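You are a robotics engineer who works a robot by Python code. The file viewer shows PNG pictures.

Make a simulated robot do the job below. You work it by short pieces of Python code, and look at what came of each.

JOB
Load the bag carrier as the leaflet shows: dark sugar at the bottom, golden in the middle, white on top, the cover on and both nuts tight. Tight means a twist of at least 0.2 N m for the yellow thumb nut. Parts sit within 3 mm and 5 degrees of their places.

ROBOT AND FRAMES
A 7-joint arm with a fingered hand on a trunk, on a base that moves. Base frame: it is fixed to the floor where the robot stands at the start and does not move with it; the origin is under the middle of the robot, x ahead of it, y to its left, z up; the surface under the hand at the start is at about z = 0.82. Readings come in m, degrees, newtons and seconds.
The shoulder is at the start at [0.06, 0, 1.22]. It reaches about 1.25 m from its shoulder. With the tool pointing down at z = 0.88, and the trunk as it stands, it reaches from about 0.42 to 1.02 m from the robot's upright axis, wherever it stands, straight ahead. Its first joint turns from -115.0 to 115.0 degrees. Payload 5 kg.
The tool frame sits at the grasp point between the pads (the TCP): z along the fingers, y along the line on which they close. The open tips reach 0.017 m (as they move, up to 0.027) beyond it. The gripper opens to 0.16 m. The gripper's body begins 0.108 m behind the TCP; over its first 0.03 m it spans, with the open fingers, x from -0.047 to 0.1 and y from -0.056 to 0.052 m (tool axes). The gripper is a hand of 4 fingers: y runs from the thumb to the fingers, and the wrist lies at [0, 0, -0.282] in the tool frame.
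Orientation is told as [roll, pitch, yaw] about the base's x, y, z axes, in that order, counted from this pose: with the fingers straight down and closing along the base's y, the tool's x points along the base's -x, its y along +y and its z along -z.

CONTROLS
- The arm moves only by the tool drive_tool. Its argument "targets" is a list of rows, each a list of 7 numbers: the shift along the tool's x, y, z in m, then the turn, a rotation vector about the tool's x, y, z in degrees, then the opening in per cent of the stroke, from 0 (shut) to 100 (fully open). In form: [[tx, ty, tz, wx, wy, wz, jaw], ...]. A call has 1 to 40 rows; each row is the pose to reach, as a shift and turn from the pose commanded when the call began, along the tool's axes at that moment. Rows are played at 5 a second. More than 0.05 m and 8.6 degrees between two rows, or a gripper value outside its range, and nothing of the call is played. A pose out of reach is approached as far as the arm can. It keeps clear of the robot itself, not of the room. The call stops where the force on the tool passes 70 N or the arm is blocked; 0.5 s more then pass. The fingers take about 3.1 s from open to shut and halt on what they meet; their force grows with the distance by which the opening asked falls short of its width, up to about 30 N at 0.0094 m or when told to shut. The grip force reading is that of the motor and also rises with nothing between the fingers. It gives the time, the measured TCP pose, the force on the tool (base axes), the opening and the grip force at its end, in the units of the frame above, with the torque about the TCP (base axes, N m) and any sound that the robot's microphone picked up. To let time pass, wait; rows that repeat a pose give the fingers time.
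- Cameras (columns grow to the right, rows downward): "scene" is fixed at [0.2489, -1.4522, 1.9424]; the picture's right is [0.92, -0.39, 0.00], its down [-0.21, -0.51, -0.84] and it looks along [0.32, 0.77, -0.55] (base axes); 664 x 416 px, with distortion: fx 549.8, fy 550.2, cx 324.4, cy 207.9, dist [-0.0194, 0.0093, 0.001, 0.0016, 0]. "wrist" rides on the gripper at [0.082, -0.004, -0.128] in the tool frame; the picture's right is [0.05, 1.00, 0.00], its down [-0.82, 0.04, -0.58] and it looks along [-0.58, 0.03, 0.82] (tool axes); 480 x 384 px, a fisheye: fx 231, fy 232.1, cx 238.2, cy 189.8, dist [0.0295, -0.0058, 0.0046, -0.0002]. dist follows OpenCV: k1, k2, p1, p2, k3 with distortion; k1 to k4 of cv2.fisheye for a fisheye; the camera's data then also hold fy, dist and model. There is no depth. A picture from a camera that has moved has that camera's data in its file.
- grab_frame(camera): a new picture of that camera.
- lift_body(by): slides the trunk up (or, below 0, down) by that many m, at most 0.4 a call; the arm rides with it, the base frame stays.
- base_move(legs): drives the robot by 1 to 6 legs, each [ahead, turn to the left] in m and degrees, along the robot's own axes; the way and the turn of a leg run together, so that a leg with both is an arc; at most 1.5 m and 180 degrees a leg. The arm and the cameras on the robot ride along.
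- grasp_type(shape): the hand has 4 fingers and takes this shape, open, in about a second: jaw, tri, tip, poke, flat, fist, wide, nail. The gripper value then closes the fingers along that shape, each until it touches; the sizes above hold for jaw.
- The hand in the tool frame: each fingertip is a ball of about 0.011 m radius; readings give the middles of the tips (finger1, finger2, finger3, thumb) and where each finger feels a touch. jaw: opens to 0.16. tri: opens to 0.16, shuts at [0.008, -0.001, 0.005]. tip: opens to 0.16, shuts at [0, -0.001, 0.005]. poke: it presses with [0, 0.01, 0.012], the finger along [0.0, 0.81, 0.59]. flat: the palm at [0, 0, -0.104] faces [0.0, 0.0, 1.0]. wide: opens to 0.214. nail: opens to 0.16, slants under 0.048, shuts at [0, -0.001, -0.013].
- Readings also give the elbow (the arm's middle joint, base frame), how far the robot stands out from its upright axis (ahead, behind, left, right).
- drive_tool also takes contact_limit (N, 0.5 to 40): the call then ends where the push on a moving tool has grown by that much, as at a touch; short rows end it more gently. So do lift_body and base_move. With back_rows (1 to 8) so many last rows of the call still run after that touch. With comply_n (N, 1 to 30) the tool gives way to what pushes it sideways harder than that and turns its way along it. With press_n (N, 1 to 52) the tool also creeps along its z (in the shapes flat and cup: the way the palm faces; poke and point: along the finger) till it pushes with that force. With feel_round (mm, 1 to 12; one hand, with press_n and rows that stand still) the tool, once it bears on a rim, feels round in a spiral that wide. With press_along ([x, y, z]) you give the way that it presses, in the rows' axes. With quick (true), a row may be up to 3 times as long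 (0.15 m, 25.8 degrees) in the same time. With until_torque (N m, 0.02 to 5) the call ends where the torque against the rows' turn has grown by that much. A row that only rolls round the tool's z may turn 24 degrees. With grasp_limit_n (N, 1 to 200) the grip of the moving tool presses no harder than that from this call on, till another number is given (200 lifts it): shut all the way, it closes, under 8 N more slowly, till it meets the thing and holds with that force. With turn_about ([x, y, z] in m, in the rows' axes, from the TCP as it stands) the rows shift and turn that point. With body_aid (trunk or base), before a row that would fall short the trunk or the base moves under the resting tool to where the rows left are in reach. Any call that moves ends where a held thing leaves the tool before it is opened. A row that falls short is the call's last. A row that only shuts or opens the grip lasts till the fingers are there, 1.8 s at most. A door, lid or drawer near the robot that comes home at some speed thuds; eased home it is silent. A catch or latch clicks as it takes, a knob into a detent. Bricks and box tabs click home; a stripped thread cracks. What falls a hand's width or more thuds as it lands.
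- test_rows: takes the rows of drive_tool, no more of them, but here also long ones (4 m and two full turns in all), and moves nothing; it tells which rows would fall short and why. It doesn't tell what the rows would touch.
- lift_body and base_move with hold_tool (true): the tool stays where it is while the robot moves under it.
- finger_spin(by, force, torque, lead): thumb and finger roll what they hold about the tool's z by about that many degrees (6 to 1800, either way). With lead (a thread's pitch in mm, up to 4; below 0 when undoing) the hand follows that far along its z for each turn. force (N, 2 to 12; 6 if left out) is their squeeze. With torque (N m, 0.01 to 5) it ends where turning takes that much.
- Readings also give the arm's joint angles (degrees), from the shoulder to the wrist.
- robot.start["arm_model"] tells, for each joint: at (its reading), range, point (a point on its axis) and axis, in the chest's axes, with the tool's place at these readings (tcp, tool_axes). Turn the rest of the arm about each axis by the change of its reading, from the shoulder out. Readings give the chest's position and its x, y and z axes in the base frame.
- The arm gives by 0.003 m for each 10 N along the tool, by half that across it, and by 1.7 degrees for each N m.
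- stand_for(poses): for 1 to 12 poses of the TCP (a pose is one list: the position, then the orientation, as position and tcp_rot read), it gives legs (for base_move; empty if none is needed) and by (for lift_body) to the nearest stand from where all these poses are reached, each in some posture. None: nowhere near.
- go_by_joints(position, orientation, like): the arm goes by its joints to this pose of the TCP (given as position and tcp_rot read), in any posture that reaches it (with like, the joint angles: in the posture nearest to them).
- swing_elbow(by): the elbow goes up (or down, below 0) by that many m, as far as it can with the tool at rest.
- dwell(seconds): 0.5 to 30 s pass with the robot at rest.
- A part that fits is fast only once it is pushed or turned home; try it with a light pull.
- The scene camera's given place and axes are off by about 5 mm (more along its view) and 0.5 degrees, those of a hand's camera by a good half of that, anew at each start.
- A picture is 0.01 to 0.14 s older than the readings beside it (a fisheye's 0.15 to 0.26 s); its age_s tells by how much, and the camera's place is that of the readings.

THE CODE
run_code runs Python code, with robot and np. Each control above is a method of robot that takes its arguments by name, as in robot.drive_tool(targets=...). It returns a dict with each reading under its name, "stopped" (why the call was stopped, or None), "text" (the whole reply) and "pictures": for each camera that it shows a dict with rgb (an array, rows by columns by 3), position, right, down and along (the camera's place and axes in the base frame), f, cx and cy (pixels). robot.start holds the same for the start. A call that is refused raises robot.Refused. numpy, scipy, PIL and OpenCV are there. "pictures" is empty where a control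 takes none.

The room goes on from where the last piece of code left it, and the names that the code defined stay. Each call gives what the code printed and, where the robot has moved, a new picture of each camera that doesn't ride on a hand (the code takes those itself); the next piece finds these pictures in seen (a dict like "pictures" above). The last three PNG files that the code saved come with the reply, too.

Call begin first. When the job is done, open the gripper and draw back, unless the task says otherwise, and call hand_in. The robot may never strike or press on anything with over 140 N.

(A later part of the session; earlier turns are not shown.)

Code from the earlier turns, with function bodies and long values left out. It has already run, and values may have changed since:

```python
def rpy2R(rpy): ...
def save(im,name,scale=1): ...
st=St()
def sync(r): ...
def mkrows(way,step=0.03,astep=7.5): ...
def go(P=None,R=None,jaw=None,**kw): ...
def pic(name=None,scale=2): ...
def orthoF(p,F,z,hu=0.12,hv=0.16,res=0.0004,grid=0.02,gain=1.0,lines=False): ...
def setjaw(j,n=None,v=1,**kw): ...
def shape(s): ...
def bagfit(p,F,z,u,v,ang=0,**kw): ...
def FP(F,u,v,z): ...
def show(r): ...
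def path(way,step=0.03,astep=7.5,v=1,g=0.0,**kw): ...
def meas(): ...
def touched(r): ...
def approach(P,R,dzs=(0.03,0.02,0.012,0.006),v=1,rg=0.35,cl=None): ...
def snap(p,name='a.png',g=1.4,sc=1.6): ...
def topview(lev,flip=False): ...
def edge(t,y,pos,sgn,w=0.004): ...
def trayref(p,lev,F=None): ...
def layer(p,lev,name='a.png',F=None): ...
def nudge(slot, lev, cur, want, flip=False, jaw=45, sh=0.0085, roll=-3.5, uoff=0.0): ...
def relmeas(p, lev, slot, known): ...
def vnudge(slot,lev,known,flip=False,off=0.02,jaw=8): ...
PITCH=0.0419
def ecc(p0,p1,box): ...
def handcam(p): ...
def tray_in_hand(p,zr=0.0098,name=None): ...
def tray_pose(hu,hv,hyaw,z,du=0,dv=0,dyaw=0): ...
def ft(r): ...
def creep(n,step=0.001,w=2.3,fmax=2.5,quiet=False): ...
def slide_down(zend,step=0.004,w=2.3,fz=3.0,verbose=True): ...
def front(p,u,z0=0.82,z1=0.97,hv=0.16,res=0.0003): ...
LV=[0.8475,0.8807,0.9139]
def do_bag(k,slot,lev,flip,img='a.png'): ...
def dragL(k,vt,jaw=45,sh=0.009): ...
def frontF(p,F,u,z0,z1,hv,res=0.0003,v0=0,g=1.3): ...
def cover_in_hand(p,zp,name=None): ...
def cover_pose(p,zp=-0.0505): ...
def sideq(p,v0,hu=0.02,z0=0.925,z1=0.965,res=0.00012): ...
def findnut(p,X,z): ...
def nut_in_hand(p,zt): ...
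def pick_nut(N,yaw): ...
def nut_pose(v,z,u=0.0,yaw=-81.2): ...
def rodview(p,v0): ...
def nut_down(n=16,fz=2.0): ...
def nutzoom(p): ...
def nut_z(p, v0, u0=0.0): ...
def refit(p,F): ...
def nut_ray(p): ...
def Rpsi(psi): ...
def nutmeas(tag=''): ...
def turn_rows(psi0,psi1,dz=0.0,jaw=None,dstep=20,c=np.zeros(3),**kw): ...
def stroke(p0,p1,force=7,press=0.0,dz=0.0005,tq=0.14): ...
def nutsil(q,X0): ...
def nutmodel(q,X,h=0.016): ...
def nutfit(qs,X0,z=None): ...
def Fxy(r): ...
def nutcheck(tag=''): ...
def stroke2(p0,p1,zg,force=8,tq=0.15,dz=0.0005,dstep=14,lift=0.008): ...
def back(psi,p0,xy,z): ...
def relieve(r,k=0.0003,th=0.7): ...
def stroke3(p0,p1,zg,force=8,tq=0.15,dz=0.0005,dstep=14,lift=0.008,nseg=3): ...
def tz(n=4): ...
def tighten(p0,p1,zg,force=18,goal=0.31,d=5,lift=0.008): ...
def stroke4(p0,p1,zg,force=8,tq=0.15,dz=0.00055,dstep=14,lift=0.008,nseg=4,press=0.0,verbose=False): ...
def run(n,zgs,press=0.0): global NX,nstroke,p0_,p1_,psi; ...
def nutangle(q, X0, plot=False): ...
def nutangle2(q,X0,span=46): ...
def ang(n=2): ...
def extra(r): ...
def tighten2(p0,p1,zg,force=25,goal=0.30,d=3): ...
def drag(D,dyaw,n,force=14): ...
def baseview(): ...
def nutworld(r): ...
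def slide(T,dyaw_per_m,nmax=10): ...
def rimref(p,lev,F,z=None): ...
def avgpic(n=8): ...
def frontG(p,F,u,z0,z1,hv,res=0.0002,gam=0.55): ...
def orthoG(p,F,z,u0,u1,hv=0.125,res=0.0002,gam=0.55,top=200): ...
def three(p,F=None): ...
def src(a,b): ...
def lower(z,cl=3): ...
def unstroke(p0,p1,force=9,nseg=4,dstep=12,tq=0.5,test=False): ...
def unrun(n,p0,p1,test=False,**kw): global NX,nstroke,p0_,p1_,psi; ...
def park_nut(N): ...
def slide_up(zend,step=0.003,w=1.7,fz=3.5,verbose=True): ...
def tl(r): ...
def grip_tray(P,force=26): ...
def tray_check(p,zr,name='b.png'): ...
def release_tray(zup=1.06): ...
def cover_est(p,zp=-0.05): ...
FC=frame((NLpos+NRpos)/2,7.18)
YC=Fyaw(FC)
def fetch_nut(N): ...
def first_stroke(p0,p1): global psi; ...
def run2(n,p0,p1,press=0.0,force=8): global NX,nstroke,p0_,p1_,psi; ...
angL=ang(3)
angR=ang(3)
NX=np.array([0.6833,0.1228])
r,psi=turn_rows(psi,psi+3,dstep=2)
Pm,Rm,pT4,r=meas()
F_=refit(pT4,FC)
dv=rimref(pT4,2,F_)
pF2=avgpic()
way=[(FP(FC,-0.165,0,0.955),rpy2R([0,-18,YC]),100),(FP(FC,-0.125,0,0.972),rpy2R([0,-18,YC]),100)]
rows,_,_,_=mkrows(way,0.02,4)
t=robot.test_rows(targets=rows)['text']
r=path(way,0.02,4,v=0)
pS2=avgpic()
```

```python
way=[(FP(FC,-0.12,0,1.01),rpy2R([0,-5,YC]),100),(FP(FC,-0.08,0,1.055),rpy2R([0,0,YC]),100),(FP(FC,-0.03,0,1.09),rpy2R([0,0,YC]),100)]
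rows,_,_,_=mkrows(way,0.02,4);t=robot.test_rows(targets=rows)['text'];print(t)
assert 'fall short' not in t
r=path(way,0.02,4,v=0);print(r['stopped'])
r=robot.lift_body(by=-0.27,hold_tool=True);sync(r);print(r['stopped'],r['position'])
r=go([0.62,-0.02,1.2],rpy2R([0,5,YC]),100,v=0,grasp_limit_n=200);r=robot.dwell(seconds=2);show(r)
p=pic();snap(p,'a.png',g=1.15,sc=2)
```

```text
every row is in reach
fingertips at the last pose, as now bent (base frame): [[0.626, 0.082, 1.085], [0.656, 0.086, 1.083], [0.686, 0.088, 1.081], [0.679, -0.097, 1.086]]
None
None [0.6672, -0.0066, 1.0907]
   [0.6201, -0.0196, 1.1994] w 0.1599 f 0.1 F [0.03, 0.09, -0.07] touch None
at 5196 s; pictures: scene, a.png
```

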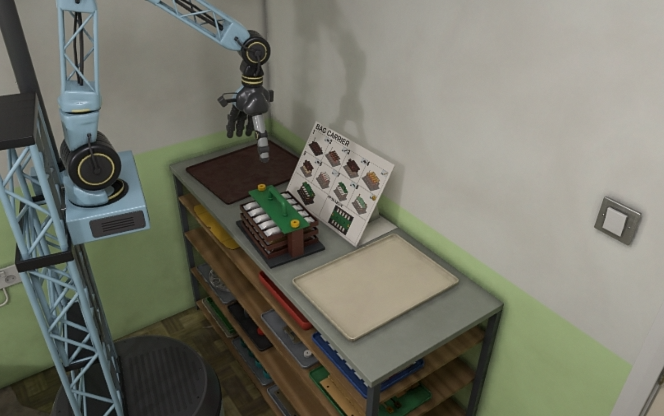

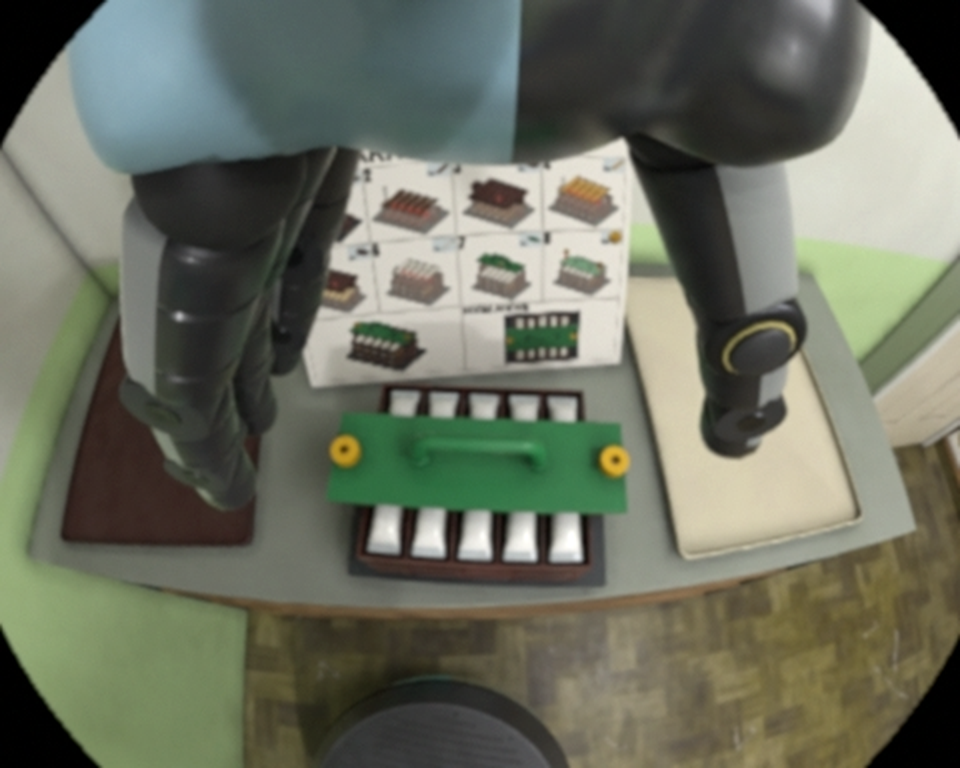

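Request:
hand_in()

```text
Handed in.
```

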